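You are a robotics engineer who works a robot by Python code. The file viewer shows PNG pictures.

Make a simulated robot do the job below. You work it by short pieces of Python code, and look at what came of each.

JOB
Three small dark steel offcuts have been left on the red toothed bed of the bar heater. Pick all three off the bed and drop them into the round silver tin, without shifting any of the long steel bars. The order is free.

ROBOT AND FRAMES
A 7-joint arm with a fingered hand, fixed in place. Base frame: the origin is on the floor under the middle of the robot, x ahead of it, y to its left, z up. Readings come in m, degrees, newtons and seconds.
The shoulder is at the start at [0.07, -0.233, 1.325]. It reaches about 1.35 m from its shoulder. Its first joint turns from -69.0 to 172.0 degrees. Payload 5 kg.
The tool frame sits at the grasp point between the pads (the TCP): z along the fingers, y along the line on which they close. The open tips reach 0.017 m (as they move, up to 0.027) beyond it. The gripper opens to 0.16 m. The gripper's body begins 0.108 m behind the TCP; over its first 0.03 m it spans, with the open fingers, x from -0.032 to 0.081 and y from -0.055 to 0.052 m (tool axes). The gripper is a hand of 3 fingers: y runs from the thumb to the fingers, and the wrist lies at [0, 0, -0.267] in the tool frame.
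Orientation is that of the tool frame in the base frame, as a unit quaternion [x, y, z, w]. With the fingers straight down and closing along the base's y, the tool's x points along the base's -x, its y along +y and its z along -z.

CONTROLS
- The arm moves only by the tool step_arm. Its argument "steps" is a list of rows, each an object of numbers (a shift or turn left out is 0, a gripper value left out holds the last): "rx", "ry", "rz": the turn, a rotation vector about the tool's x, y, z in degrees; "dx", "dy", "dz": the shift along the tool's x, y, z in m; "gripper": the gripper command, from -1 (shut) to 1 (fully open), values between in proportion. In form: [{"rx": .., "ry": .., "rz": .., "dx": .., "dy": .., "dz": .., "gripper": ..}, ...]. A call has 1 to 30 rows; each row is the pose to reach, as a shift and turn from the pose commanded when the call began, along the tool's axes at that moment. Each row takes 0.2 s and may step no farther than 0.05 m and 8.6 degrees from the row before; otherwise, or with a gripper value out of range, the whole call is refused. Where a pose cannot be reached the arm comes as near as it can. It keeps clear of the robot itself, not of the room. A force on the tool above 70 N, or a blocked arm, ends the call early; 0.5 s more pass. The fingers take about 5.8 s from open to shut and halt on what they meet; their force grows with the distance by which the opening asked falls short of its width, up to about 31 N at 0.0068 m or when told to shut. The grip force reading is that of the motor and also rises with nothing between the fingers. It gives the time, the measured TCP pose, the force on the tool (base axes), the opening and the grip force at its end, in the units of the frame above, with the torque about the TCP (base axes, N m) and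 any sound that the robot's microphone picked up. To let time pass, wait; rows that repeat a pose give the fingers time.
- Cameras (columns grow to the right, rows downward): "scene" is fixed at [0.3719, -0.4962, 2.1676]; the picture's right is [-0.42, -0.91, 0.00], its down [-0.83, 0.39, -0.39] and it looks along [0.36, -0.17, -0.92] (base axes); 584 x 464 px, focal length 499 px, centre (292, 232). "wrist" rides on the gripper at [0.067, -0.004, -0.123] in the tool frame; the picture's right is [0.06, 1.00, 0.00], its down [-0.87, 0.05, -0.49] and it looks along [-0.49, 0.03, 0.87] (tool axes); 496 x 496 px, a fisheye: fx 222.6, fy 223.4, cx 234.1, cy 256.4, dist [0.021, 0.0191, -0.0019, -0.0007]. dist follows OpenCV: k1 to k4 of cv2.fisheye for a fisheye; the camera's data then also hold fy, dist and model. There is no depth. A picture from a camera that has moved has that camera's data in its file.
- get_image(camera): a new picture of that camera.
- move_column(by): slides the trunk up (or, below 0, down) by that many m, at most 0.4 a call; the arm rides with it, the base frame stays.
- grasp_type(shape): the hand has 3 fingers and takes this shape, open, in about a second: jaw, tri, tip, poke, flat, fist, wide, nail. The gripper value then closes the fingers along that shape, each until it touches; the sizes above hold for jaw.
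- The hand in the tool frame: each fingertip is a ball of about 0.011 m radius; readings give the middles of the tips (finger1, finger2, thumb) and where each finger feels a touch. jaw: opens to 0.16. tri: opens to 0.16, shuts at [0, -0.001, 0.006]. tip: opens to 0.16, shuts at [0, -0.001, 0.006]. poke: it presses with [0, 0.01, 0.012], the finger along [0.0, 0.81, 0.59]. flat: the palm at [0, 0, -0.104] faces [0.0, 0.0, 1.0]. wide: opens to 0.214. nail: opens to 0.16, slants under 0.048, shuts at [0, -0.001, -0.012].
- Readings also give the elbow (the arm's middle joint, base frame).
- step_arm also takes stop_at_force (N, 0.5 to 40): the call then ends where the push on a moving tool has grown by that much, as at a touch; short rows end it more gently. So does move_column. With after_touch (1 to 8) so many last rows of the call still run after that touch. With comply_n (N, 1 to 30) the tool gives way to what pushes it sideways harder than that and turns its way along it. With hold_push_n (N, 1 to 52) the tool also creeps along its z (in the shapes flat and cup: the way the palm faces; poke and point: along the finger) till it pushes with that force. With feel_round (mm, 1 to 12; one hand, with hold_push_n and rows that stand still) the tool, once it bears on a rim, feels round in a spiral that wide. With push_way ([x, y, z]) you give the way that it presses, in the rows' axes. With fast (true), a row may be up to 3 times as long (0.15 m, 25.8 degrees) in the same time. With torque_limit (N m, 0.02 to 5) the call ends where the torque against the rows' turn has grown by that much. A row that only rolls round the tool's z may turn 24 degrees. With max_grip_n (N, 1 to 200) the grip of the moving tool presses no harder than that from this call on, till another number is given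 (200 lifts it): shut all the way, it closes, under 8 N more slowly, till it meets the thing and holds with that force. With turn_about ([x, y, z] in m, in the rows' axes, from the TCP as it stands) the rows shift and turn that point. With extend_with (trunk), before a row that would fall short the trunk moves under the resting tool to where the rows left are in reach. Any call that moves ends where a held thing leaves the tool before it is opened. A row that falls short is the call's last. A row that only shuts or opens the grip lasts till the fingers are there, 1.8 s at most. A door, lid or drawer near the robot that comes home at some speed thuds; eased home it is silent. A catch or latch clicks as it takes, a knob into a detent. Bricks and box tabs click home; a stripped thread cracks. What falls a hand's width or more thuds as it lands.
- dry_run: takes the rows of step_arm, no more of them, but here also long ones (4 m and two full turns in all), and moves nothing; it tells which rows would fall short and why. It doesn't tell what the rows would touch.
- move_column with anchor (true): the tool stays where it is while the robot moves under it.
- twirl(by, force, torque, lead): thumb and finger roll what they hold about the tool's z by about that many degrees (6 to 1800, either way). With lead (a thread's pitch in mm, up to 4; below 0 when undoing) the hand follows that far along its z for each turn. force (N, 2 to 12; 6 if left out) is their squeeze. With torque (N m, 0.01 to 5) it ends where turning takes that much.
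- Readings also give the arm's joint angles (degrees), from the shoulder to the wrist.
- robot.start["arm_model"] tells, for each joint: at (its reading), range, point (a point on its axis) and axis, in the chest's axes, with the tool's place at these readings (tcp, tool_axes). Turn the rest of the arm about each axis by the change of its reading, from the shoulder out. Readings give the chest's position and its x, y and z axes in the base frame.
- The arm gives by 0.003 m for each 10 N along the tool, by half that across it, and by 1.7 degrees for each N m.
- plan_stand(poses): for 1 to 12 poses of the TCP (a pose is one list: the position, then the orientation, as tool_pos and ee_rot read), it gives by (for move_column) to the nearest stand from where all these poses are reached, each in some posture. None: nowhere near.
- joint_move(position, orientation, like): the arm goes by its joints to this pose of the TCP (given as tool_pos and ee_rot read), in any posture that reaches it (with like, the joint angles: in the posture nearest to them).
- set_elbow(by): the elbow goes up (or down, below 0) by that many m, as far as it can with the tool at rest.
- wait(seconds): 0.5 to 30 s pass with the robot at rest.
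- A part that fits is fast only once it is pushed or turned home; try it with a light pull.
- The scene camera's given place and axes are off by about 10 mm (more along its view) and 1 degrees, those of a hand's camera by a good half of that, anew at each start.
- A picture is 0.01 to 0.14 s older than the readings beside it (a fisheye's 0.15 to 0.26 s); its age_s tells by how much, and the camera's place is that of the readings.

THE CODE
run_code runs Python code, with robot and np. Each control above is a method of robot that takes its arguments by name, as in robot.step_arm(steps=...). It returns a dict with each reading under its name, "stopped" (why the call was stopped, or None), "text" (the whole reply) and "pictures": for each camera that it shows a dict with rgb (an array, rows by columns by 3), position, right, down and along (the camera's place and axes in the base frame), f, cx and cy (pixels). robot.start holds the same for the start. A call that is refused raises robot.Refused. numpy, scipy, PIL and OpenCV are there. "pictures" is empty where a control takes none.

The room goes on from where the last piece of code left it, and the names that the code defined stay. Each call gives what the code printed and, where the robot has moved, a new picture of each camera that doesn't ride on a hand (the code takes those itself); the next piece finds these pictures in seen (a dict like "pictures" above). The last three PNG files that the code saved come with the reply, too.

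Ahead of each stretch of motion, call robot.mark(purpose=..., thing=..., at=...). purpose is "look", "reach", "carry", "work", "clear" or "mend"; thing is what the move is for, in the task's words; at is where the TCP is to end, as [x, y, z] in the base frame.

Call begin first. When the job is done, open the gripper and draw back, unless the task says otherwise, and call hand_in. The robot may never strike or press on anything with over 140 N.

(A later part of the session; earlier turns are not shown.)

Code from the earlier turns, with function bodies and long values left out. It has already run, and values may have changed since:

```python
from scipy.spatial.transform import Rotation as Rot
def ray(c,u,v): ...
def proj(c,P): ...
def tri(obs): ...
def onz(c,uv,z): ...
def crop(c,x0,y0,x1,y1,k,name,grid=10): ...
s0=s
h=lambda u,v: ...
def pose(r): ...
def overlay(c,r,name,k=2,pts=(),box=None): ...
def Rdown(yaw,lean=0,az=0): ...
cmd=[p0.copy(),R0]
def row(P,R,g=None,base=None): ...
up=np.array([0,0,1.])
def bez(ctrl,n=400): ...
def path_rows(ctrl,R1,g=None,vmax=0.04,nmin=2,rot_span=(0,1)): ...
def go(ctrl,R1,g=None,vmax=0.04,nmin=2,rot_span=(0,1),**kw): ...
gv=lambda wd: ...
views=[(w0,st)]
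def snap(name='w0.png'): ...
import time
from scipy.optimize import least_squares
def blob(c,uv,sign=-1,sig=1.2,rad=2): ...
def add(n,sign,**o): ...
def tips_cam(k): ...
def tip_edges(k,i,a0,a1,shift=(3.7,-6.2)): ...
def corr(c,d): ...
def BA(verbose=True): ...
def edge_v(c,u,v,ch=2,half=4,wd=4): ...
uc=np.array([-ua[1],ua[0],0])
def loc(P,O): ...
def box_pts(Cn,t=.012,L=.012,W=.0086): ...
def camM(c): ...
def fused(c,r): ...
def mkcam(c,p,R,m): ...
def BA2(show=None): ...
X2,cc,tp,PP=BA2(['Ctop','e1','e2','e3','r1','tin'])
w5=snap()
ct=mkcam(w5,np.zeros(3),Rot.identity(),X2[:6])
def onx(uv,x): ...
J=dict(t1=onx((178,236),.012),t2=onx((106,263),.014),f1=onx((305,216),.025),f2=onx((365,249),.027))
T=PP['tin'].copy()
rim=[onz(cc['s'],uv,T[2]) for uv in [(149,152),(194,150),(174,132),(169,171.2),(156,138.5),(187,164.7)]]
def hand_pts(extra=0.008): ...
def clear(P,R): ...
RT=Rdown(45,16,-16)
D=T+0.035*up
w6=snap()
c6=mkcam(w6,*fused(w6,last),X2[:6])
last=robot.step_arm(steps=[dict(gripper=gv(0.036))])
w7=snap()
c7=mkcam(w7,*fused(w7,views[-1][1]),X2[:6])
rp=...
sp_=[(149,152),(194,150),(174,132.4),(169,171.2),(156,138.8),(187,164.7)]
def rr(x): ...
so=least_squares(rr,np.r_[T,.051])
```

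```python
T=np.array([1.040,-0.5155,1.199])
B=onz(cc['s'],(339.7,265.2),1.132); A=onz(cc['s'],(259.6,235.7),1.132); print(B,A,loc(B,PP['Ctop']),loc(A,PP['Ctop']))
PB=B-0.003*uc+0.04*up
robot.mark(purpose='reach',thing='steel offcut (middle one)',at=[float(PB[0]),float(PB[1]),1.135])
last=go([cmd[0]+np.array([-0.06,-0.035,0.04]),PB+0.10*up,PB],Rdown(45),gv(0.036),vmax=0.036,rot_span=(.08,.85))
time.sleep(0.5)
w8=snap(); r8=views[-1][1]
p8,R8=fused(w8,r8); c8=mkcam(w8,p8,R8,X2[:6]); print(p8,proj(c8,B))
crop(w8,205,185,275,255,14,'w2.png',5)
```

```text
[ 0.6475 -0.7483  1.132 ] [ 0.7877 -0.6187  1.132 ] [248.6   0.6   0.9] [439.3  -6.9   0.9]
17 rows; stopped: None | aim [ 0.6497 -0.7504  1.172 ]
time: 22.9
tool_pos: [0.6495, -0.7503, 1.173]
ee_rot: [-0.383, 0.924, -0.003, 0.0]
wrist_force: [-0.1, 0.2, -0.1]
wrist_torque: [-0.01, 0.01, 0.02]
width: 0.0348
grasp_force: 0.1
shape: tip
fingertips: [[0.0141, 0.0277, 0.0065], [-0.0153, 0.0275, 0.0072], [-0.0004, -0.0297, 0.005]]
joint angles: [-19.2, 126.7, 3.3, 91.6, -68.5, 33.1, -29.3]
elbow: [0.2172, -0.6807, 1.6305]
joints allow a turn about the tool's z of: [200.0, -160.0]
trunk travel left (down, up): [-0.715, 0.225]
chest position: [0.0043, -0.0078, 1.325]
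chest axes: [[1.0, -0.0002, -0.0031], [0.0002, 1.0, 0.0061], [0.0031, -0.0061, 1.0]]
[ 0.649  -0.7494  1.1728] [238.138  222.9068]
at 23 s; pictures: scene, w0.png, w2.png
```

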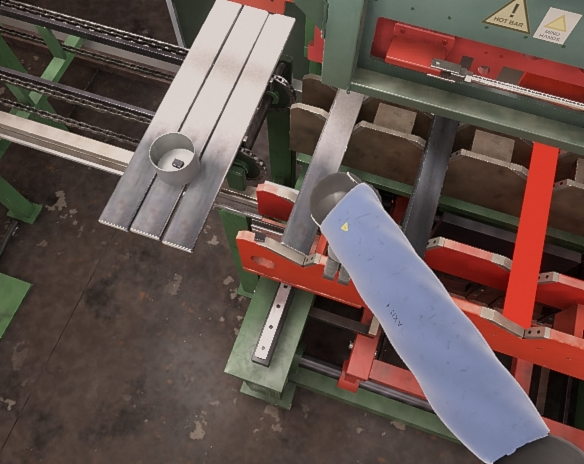

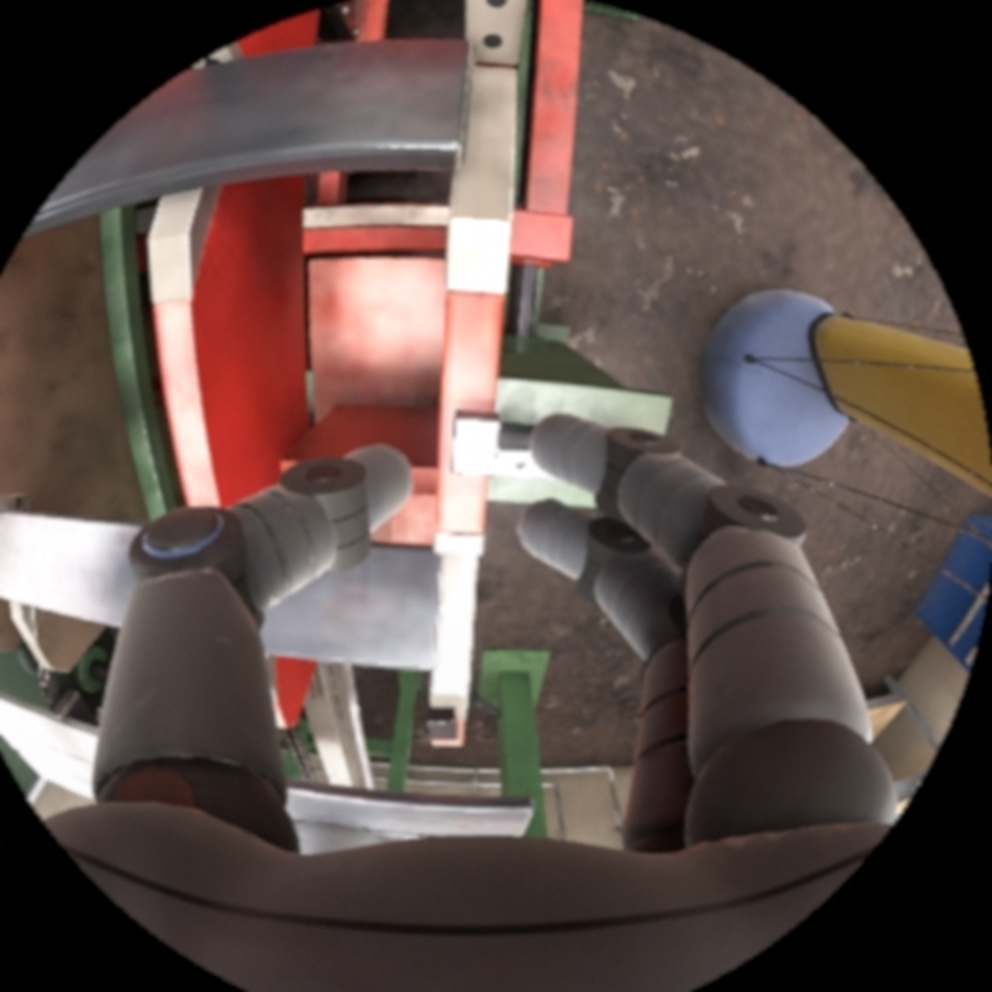

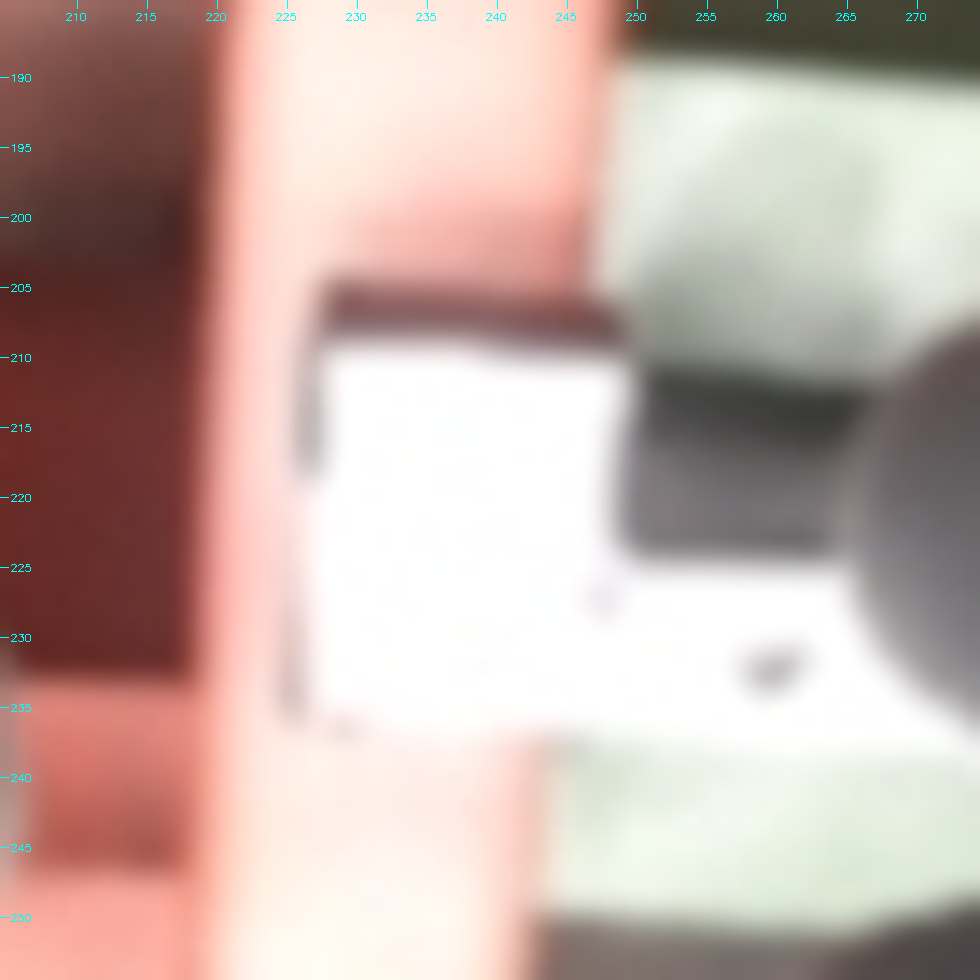

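```python
Bw=onz(c8,(237.2,223.2),1.1315); print(Bw,loc(Bw,B),[loc(onz(c8,uv,1.12),Bw) for uv in ((219,235),(243.3,240))])
G=(Bw+B)/2-0.003*uc; G[2]=1.1348
print('cmd-meas',cmd[0]-p8)
last=go([G],Rdown(45),None,vmax=0.012,stop_at_force=6)
w9=snap(); p9,R9=fused(w9,views[-1][1] if 'tool_pos' in views[-1][1] else last); print(p9,loc(p9,(Bw+B)/2))
crop(w9,170,190,300,300,8,'w2.png')
```

```text
[ 0.6484 -0.7484  1.1315] [ 0.5 -0.7 -0.5] [array([ 16.3, -14.6, -11.5]), array([ 19.6,   6.8, -11.5])]
cmd-meas [ 0.0007 -0.001  -0.0008]
6 rows; stopped: None | aim [ 0.6501 -0.7505  1.1348]
time: 24.9
tool_pos: [0.6507, -0.7499, 1.1337]
ee_rot: [-0.383, 0.924, -0.003, 0.0]
wrist_force: [0.2, -0.2, 0.6]
wrist_torque: [-0.04, 0.0, -0.01]
width: 0.0348
grasp_force: 0.1
shape: tip
fingertips: [[0.0141, 0.0277, 0.0065], [-0.0153, 0.0275, 0.0072], [-0.0004, -0.0297, 0.005]]
joint angles: [-21.2, 125.0, 3.4, 92.6, -66.4, 30.5, -27.9]
elbow: [0.2243, -0.6925, 1.6132]
joints allow a turn about the tool's z of: [200.0, -160.0]
trunk travel left (down, up): [-0.715, 0.225]
chest position: [0.0042, -0.0079, 1.325]
chest axes: [[1.0, 0.0, -0.0031], [0.0, 1.0, 0.0062], [0.0031, -0.0062, 1.0]]
[ 0.65   -0.7494  1.1345] [ 0.7 -2.2  2.7]
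at 25 s; pictures: scene, w0.png, w2.png
```

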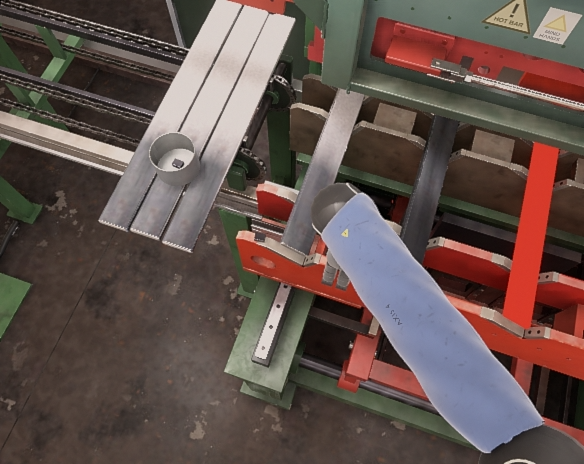

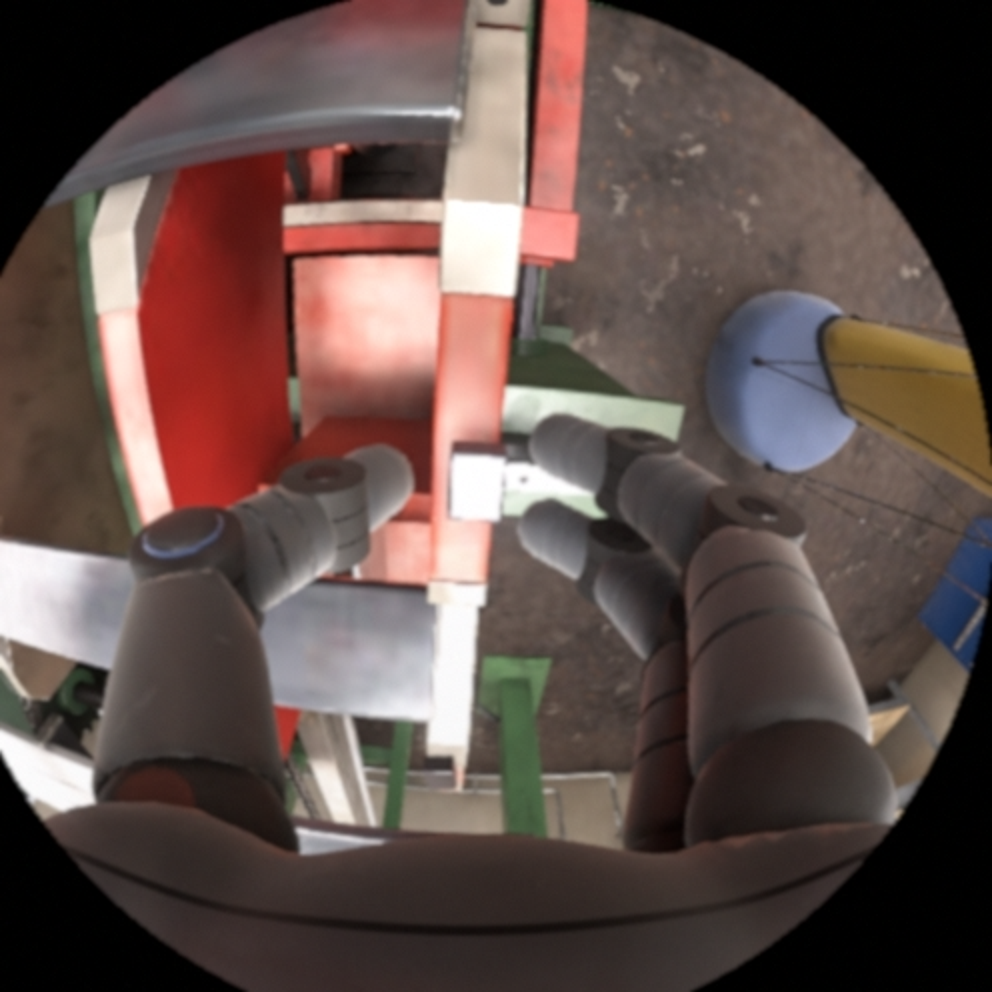

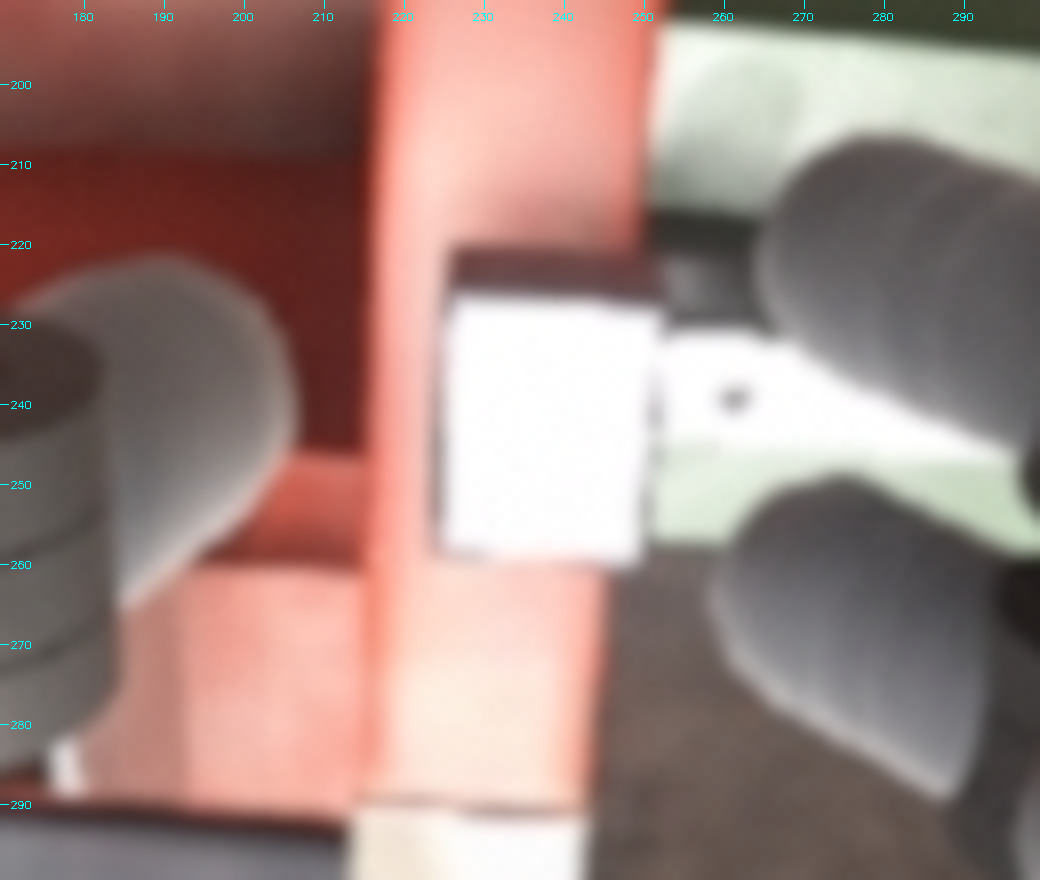

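```python
last=robot.step_arm(steps=[dict(gripper=-1)],max_grip_n=6)
print(last['stopped'],last['text'])
w10=snap()
crop(w10,170,190,300,300,8,'w2.png')
```

```text
None time: 26.4
tool_pos: [0.6508, -0.7499, 1.1338]
ee_rot: [-0.383, 0.924, -0.003, 0.001]
wrist_force: [0.2, 0.0, 0.1]
mean force: [-0.08, 0.03, 0.23]
wrist_torque: [-0.04, -0.02, -0.01]
width: 0.0125
grasp_force: 5.5
shape: tip
fingertips: [[0.0151, 0.0153, 0.0069], [-0.0152, 0.0156, 0.0061], [0.0001, -0.0202, 0.0045]]
touch: [[0.0106, 0.0084, 0.0077], [-0.0128, 0.0076, 0.0061], [-0.0003, -0.0106, 0.0053]]
joint angles: [-21.1, 125.0, 3.4, 92.6, -66.4, 30.5, -27.9]
elbow: [0.2243, -0.6925, 1.6132]
joints allow a turn about the tool's z of: [200.0, -160.0]
trunk travel left (down, up): [-0.715, 0.225]
chest position: [0.0043, -0.008, 1.325]
chest axes: [[1.0, 0.0, -0.0032], [0.0, 1.0, 0.0062], [0.0032, -0.0062, 1.0]]
at 26 s; pictures: scene, w0.png, w2.png
```

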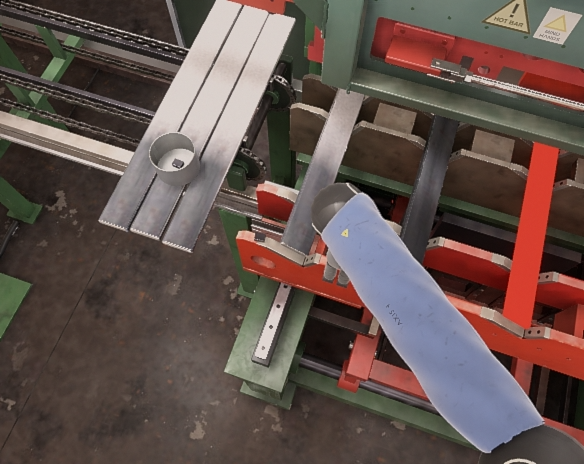

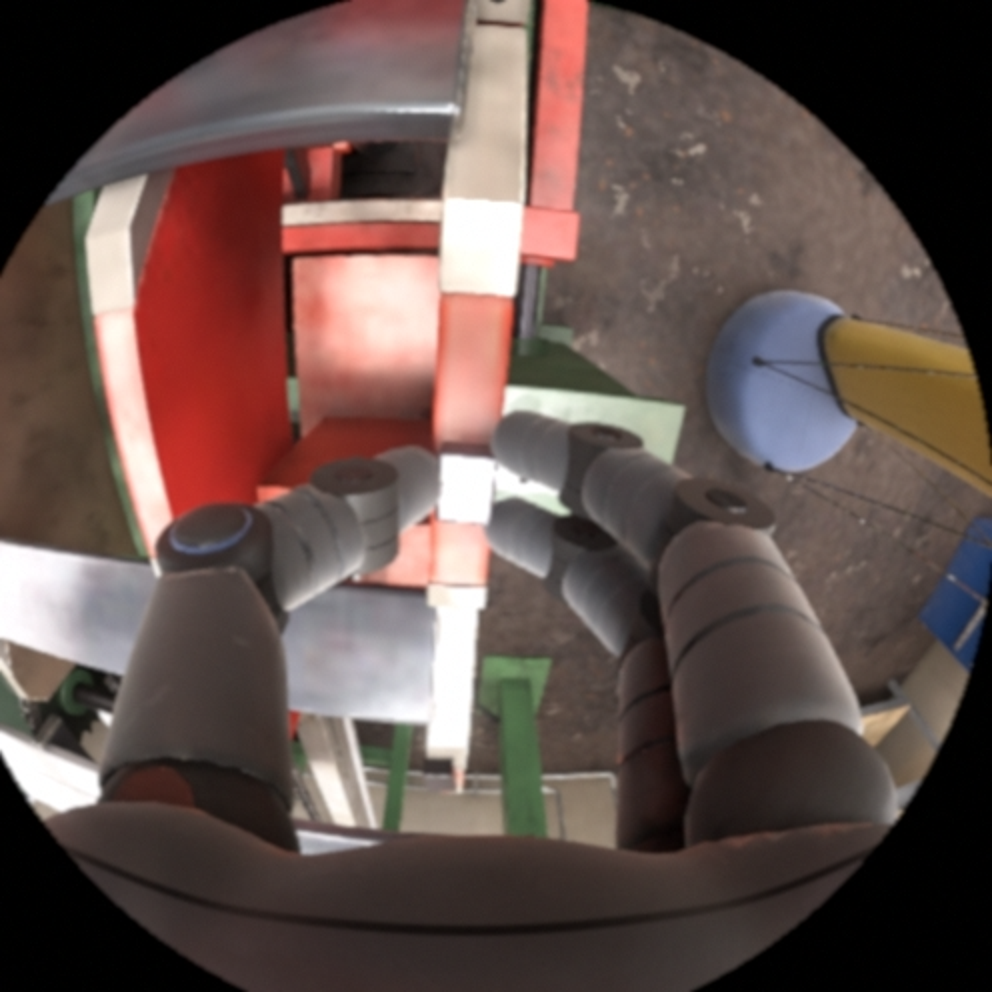

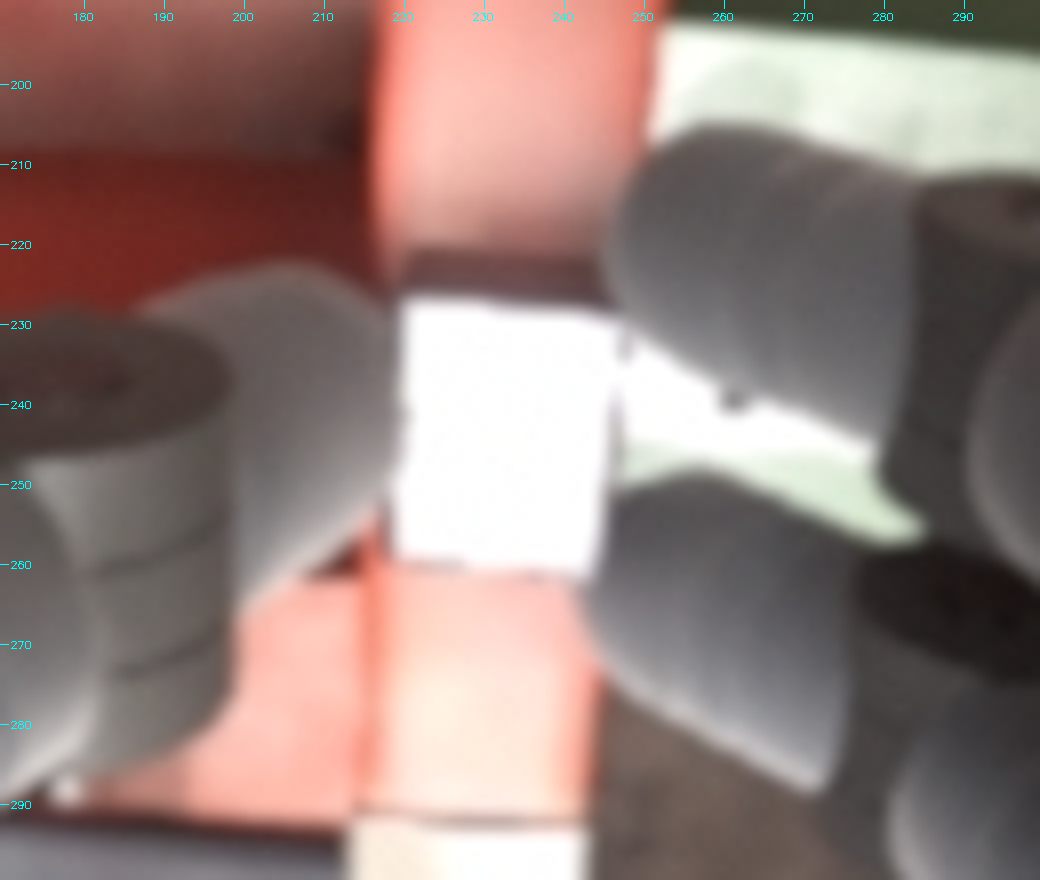

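```python
print('first lies at',loc(onz(c7,(252,195),1.14),T))
RT=Rdown(45,19,-16); D=T-0.016*uc+0.033*up
ctrl=[cmd[0]+0.16*up,D+np.array([-0.11,-0.06,0.08]),D]
d=robot.dry_run(steps=path_rows(ctrl,RT,None,0.036,rot_span=(.1,.9)))['text']; print(d)
if d.startswith('every'):
    robot.mark(purpose='carry',thing='steel offcut (middle one)',at=[float(x) for x in D])
    last=go(ctrl,RT,None,vmax=0.036,rot_span=(.1,.9))
    w11=snap()
    c11=mkcam(w11,*fused(w11,last),X2[:6])
    overlay(c11,last,'w2.png',4,pts=[T+0.051*np.array([np.cos(a),np.sin(a),0]) for a in np.linspace(0,6.28,30)],box=(120,120,360,340))
```

```text
first lies at [ -1.   -2.4 -59. ]
every row is in reach
fingertips at the last pose, as now bent (base frame): [[1.033, -0.526, 1.219], [1.053, -0.504, 1.224], [1.066, -0.54, 1.234]]
19 rows; stopped: None | aim [ 1.0513 -0.5268  1.232 ]
time: 30.7
tool_pos: [1.0505, -0.5258, 1.2314]
ee_rot: [-0.378, 0.911, -0.103, 0.13]
wrist_force: [-0.2, 0.6, -0.2]
wrist_torque: [-0.02, 0.02, -0.03]
width: 0.0123
grasp_force: 5.7
shape: tip
fingertips: [[0.0151, 0.0153, 0.0069], [-0.0152, 0.0156, 0.0061], [0.0002, -0.0192, 0.0047]]
touch: [[0.0106, 0.0093, 0.0072], [-0.0133, 0.0077, 0.0065], [0.0001, -0.0098, 0.0043]]
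joint angles: [-60.3, 146.2, 54.2, 54.4, -72.7, 19.2, -25.0]
elbow: [0.5003, -0.5216, 1.5421]
joints allow a turn about the tool's z of: [200.0, -140.0]
trunk travel left (down, up): [-0.715, 0.225]
chest position: [0.0076, -0.0064, 1.3253]
chest axes: [[1.0, 0.0, -0.0052], [0.0, 1.0, 0.0048], [0.0052, -0.0048, 1.0]]
at 31 s; pictures: scene, w0.png, w2.png
```

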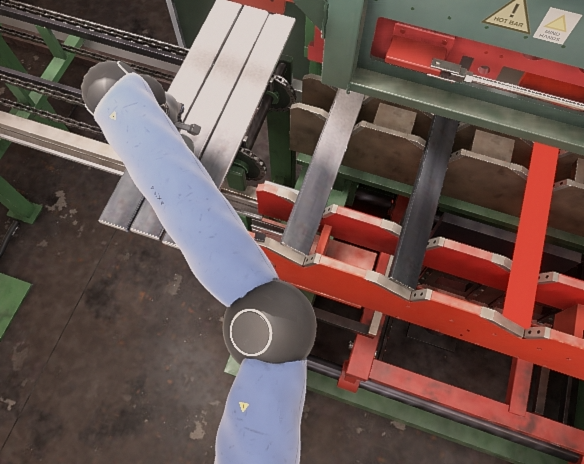

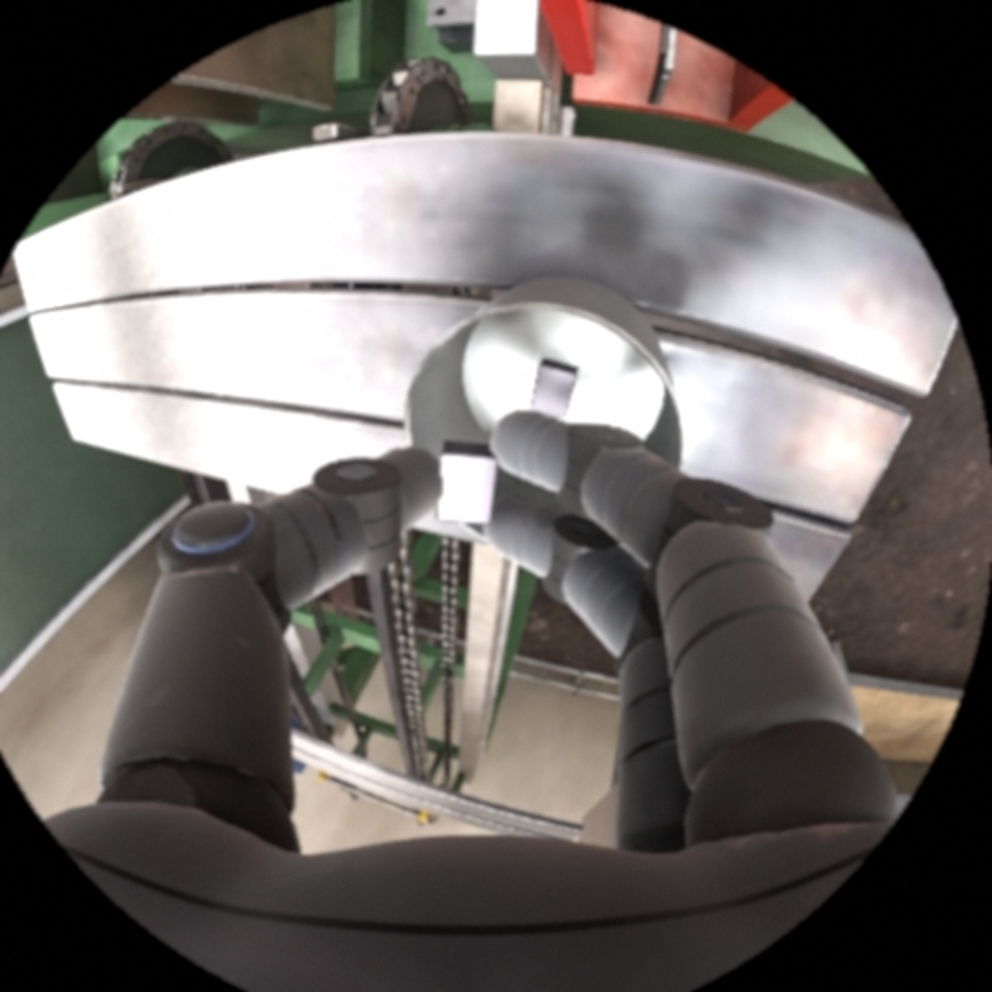

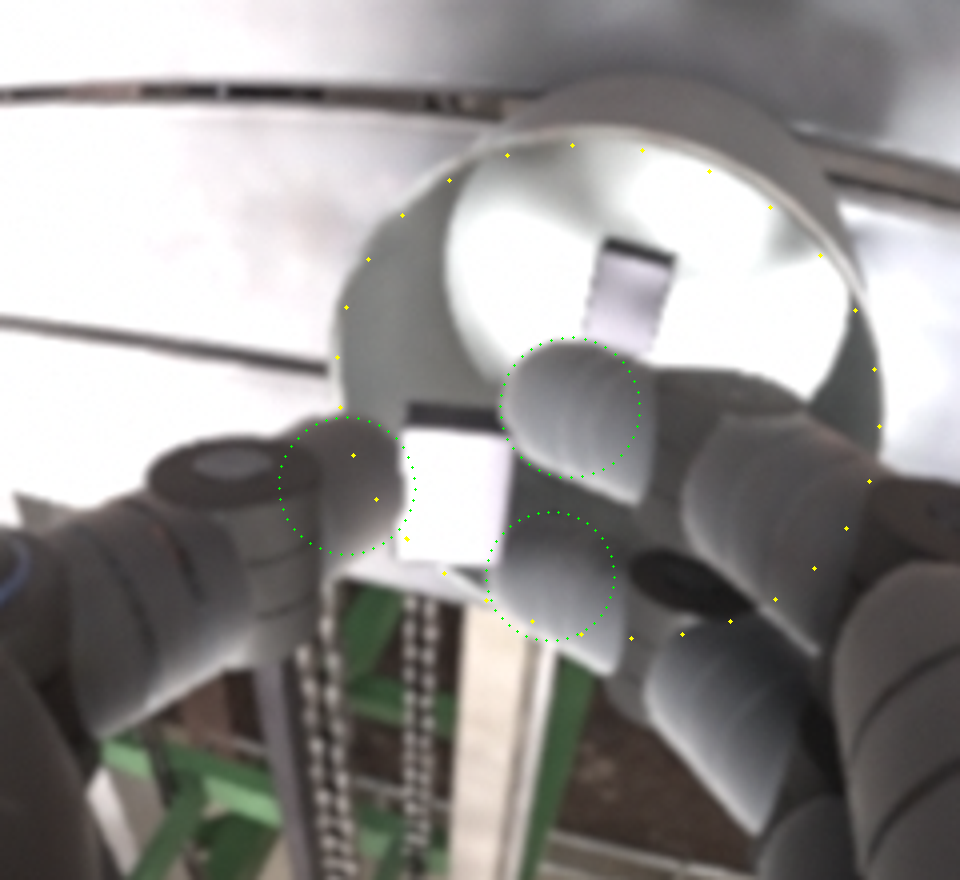

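```python
robot.mark(purpose='clear',thing='steel offcut (middle one)',at=[float(x) for x in D])
last=robot.step_arm(steps=[dict(gripper=gv(0.037))]); print(last['stopped'],last['text'])
w12=snap()
q=[onz(cc['s'],uv,1.132) for uv in [(255.3,231.3),(265.5,233.5),(264,240.3),(253.7,238.1)]]
for i in range(4):
    d=q[(i+1)%4]-q[i]; print(q[i],np.linalg.norm(d),np.degrees(np.arctan2(d[1],d[0])))
print(proj(c8,A))
crop(w8,195,320,255,385,14,'w2.png',5)
print('bar corner',loc(tri([(cc['s'],(281.5,242.5)),(c8,(218,334))])[0],A))
```

```text
None time: 31.8
tool_pos: [1.051, -0.5256, 1.2313]
ee_rot: [-0.378, 0.911, -0.103, 0.13]
wrist_force: [-0.1, -0.1, 0.0]
mean force: [-0.18, -0.13, -0.17]
wrist_torque: [0.02, -0.01, -0.01]
width: 0.036
grasp_force: 0.1
shape: tip
fingertips: [[0.0155, 0.0291, 0.0063], [-0.0148, 0.0288, 0.0069], [-0.0001, -0.0294, 0.0047]]
joint angles: [-60.3, 146.2, 54.2, 54.4, -72.7, 19.3, -25.0]
elbow: [0.5003, -0.5216, 1.5421]
joints allow a turn about the tool's z of: [200.0, -140.0]
trunk travel left (down, up): [-0.715, 0.225]
chest position: [0.0078, -0.0063, 1.3253]
chest axes: [[1.0, 0.0, -0.0054], [0.0, 1.0, 0.0047], [0.0054, -0.0047, 1.0]]
[ 0.8017 -0.6144  1.132 ] 0.023737381464899746 -128.81573680553714
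[ 0.7868 -0.6329  1.132 ] 0.016783387303653332 143.77249957369304
[ 0.7733 -0.623   1.132 ] 0.023819615846728114 51.37560392313182
[ 0.7882 -0.6044  1.132 ] 0.01685936205482563 -36.51844317282422
[221.0085 364.2444]
bar corner [-50.4  -4.8  -9.5]
at 32 s; pictures: scene, w0.png, w2.png
```

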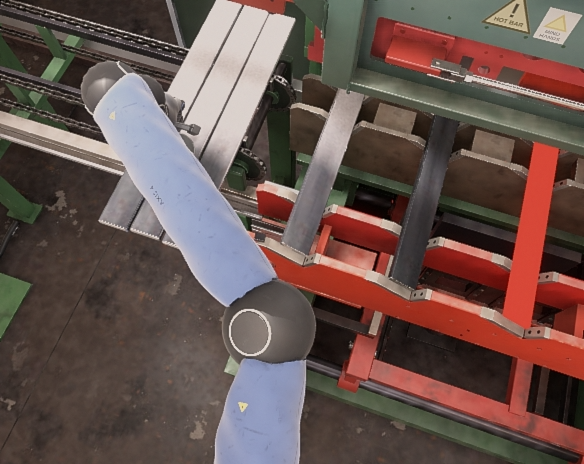

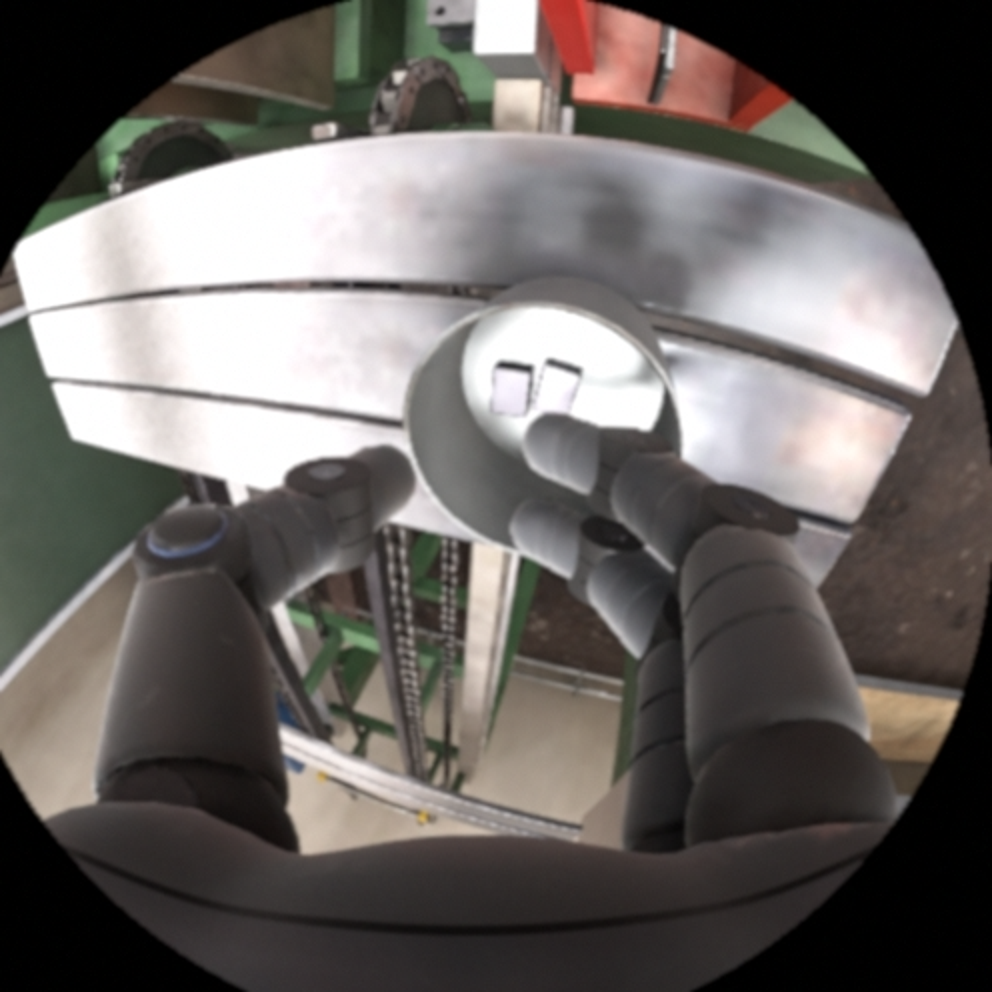

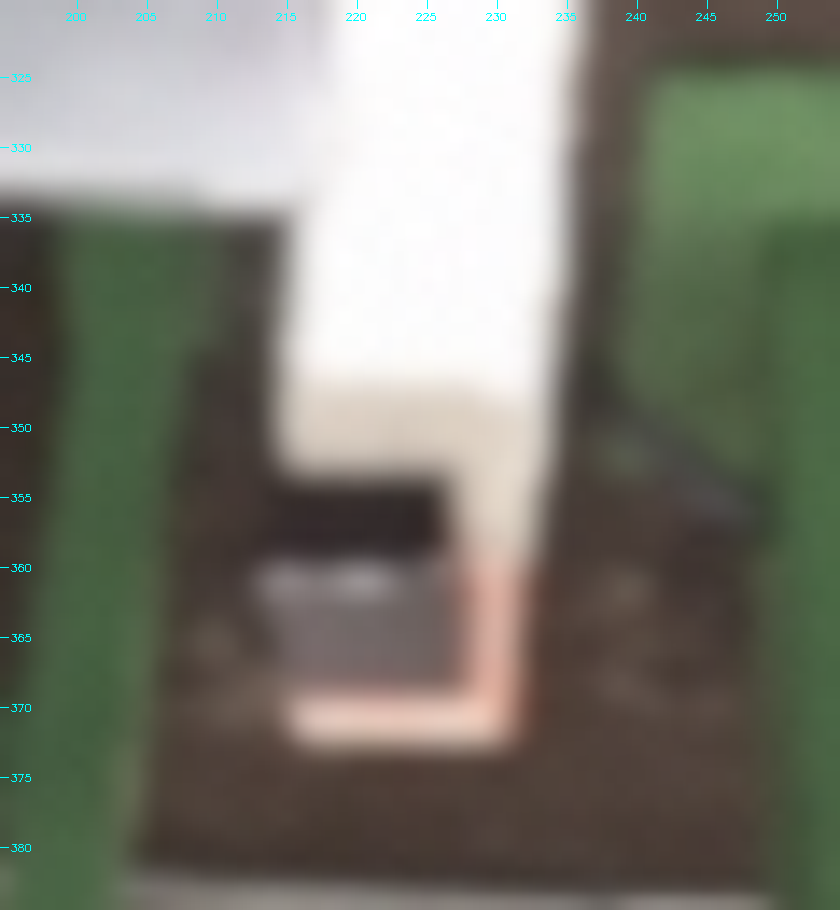

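```python
PA=A+0.003*uc+0.04*up
robot.mark(purpose='reach',thing='steel offcut (left one)',at=[float(PA[0]),float(PA[1]),1.135])
last=go([cmd[0]+np.array([-0.06,-0.025,0.035]),PA+0.09*up,PA],Rdown(50),None,vmax=0.032,rot_span=(.08,.9))
w13=snap(); p13,R13=fused(w13,last); c13=mkcam(w13,p13,R13,X2[:6]); print(p13,proj(c13,A))
crop(w13,200,185,270,255,14,'w2.png',5)
```

```text
14 rows; stopped: None | aim [ 0.7856 -0.6166  1.172 ]
time: 35.0
tool_pos: [0.7861, -0.6146, 1.1704]
ee_rot: [-0.421, 0.907, -0.004, 0.002]
wrist_force: [0.2, -0.7, -0.4]
wrist_torque: [0.01, 0.01, 0.01]
width: 0.0359
grasp_force: 0.0
shape: tip
fingertips: [[0.0155, 0.0291, 0.0063], [-0.0142, 0.0293, 0.0076], [-0.0001, -0.0294, 0.0047]]
joint angles: [-39.4, 132.7, 27.5, 84.7, -72.2, 32.5, -25.2]
elbow: [0.3439, -0.6341, 1.6096]
joints allow a turn about the tool's z of: [200.0, -160.0]
trunk travel left (down, up): [-0.715, 0.225]
chest position: [0.0055, -0.0081, 1.324]
chest axes: [[1.0, -0.0001, -0.0041], [0.0001, 1.0, 0.0056], [0.0041, -0.0056, 1.0]]
[ 0.7864 -0.6152  1.1706] [231.9184 221.4385]
at 35 s; pictures: scene, w0.png, w2.png
```

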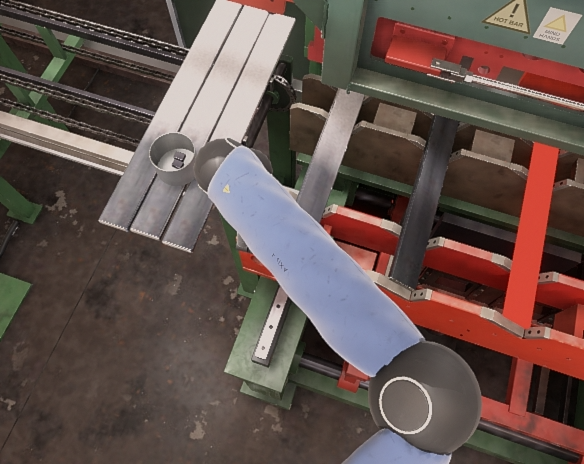

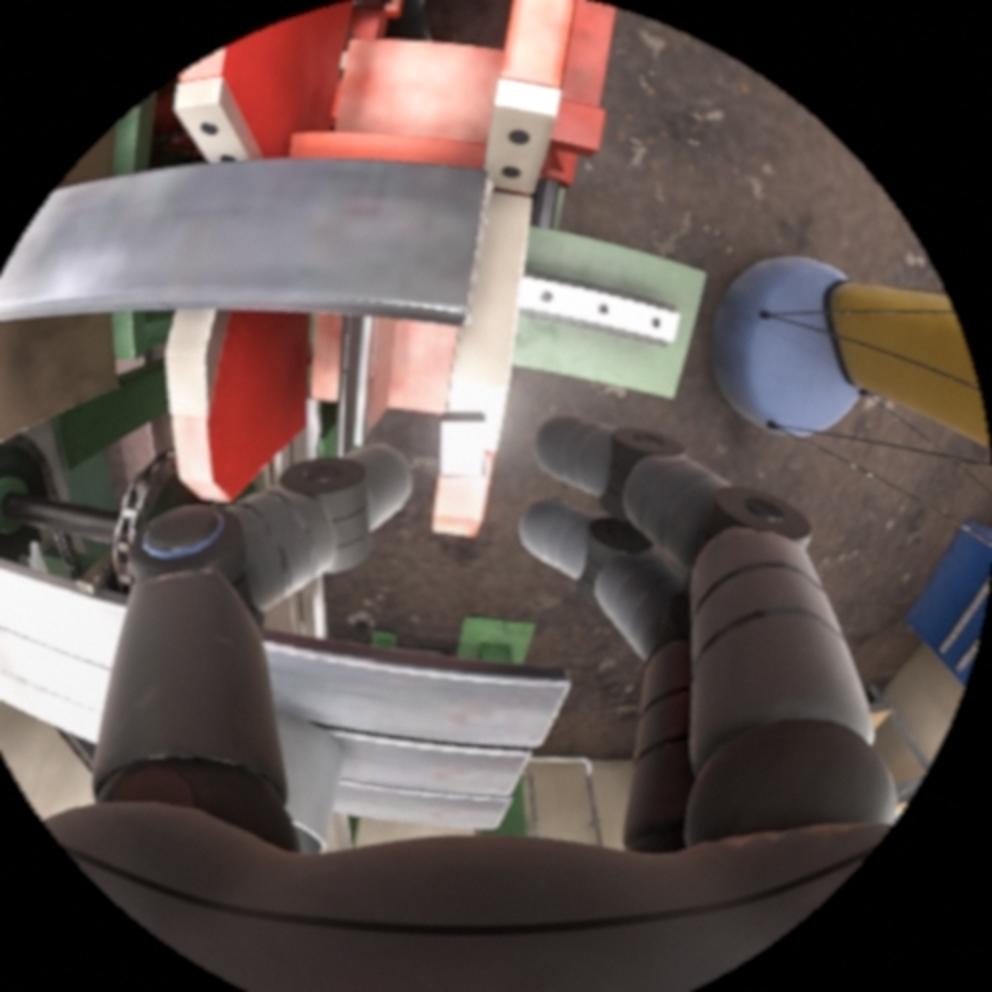

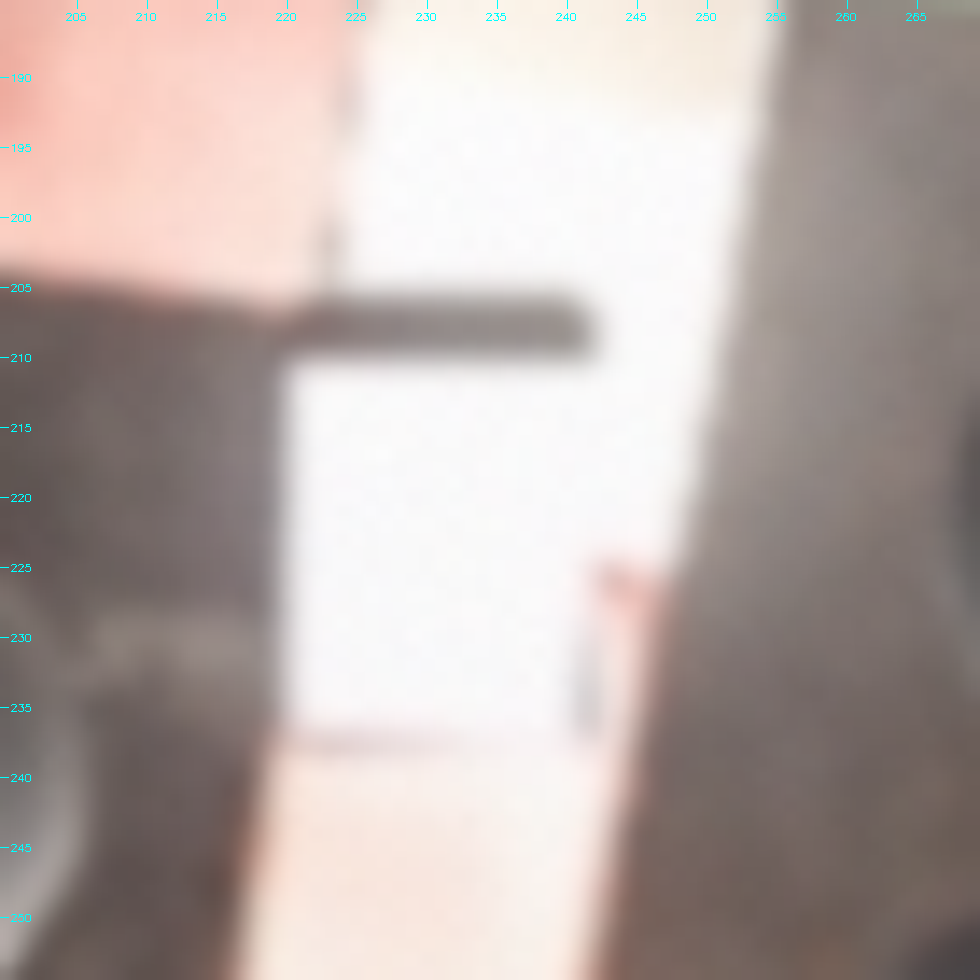

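```python
Aw=onz(c13,(230.8,223.9),1.1315); print(Aw,loc(Aw,A))
pl=[loc(onz(c13,uv,1.12),Aw) for uv in ((223.3,200),(252.3,203),(217.5,245),(243,247))]; print(pl)
off=np.mean([p[1] for p in pl])/1000
Am=(2*Aw+A)/3
G=Am+off*uc; G[2]=1.1355
G=G+0.5*(cmd[0]-p13); print(off,G)
last=go([G],Rdown(47),None,vmax=0.012,stop_at_force=6)
w14=snap(); p14,R14=fused(w14,last); print(p14,loc(p14,Am))
crop(w14,170,190,300,300,8,'w2.png')
```

```text
[ 0.7898 -0.6174  1.1315] [ 2.3 -0.6 -0.5]
[array([-15.1,  -8.6, -11.5]), array([-16.3,  14.9, -11.5]), array([ 25.7,  -8.4, -11.5]), array([ 24.2,  14. , -11.5])]
0.002975 [ 0.7866 -0.6165  1.1362]
6 rows; stopped: None | aim [ 0.7866 -0.6165  1.1362]
time: 37.1
tool_pos: [0.7872, -0.6163, 1.1347]
ee_rot: [-0.399, 0.917, -0.002, 0.001]
wrist_force: [0.8, -0.2, 0.3]
wrist_torque: [-0.02, 0.01, -0.01]
width: 0.0359
grasp_force: 0.1
shape: tip
fingertips: [[0.0155, 0.0291, 0.0063], [-0.0142, 0.0293, 0.0076], [-0.0001, -0.0294, 0.0047]]
joint angles: [-41.8, 131.8, 27.9, 85.3, -70.2, 30.9, -21.3]
elbow: [0.3511, -0.6401, 1.5908]
joints allow a turn about the tool's z of: [190.0, -160.0]
trunk travel left (down, up): [-0.715, 0.225]
chest position: [0.0057, -0.008, 1.324]
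chest axes: [[1.0, 0.0, -0.0042], [0.0, 1.0, 0.0055], [0.0042, -0.0055, 1.0]]
[ 0.7877 -0.6161  1.1355] [0.2 2.2 3.9]
at 37 s; pictures: scene, w0.png, w2.png
```

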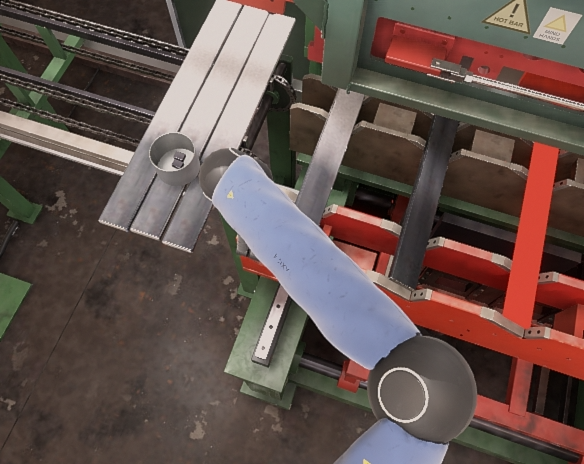

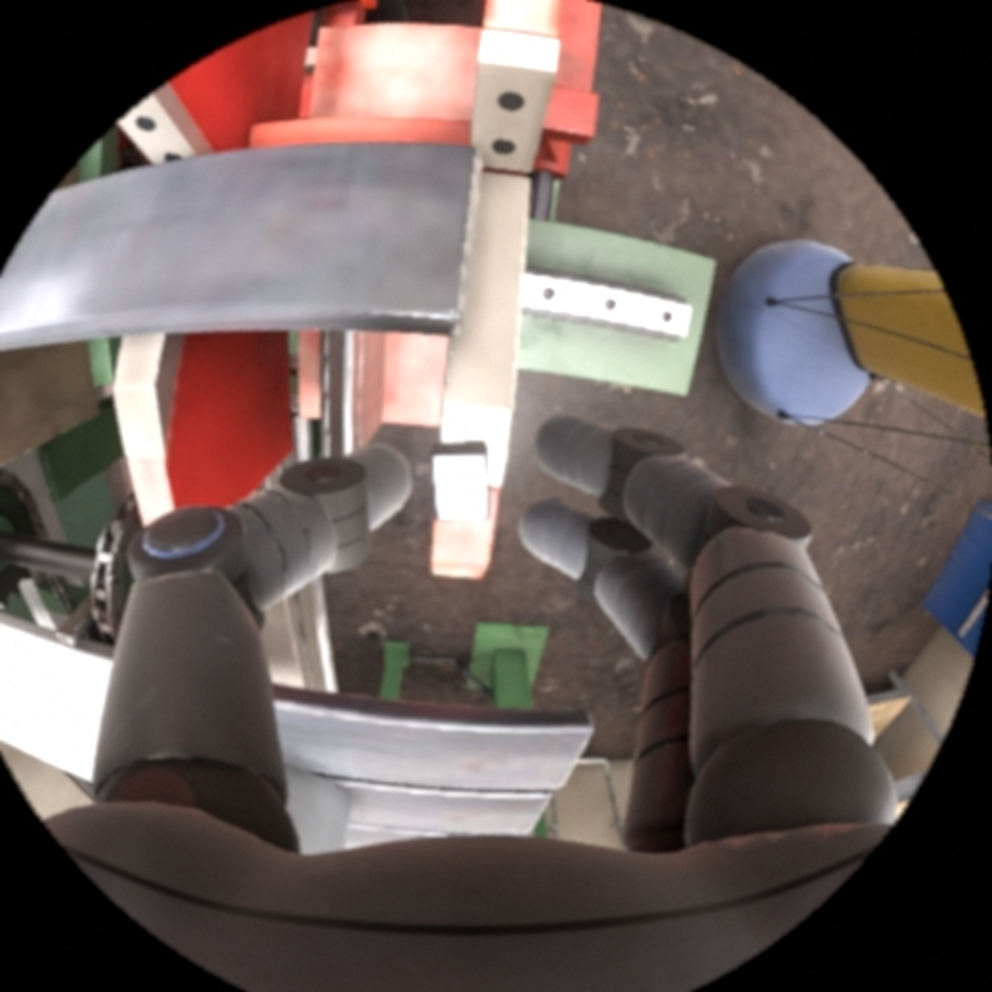

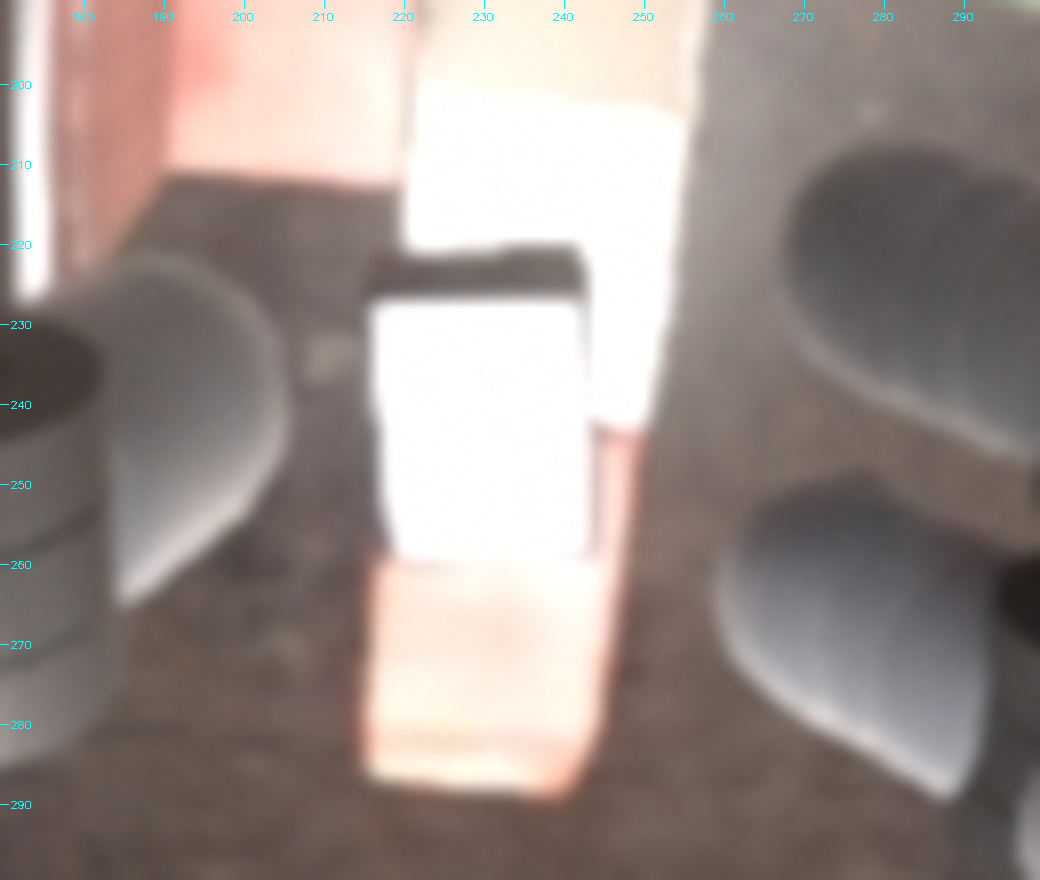

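```python
last=robot.step_arm(steps=[dict(gripper=-1)],max_grip_n=6)
print(last['stopped'],last['text'])
w15=snap()
crop(w15,170,190,300,300,8,'w2.png')
```

```text
None time: 38.6
tool_pos: [0.7871, -0.6163, 1.1349]
ee_rot: [-0.399, 0.917, -0.002, 0.001]
wrist_force: [-0.2, -0.6, 0.2]
mean force: [0.05, 0.11, 0.18]
wrist_torque: [0.02, 0.01, -0.04]
width: 0.0153
grasp_force: 6.5
shape: tip
fingertips: [[0.0143, 0.0167, 0.0062], [-0.0145, 0.0168, 0.0063], [-0.0002, -0.0197, 0.0047]]
touch: [[0.0121, 0.0095, 0.0053], [-0.0113, 0.0077, 0.0072], [0.0002, -0.0102, 0.0053]]
joint angles: [-41.8, 131.8, 27.9, 85.3, -70.2, 30.9, -21.3]
elbow: [0.3511, -0.6401, 1.5908]
joints allow a turn about the tool's z of: [190.0, -160.0]
trunk travel left (down, up): [-0.715, 0.225]
chest position: [0.0056, -0.008, 1.324]
chest axes: [[1.0, 0.0, -0.0041], [0.0, 1.0, 0.0055], [0.0041, -0.0055, 1.0]]
at 39 s; pictures: scene, w0.png, w2.png
```

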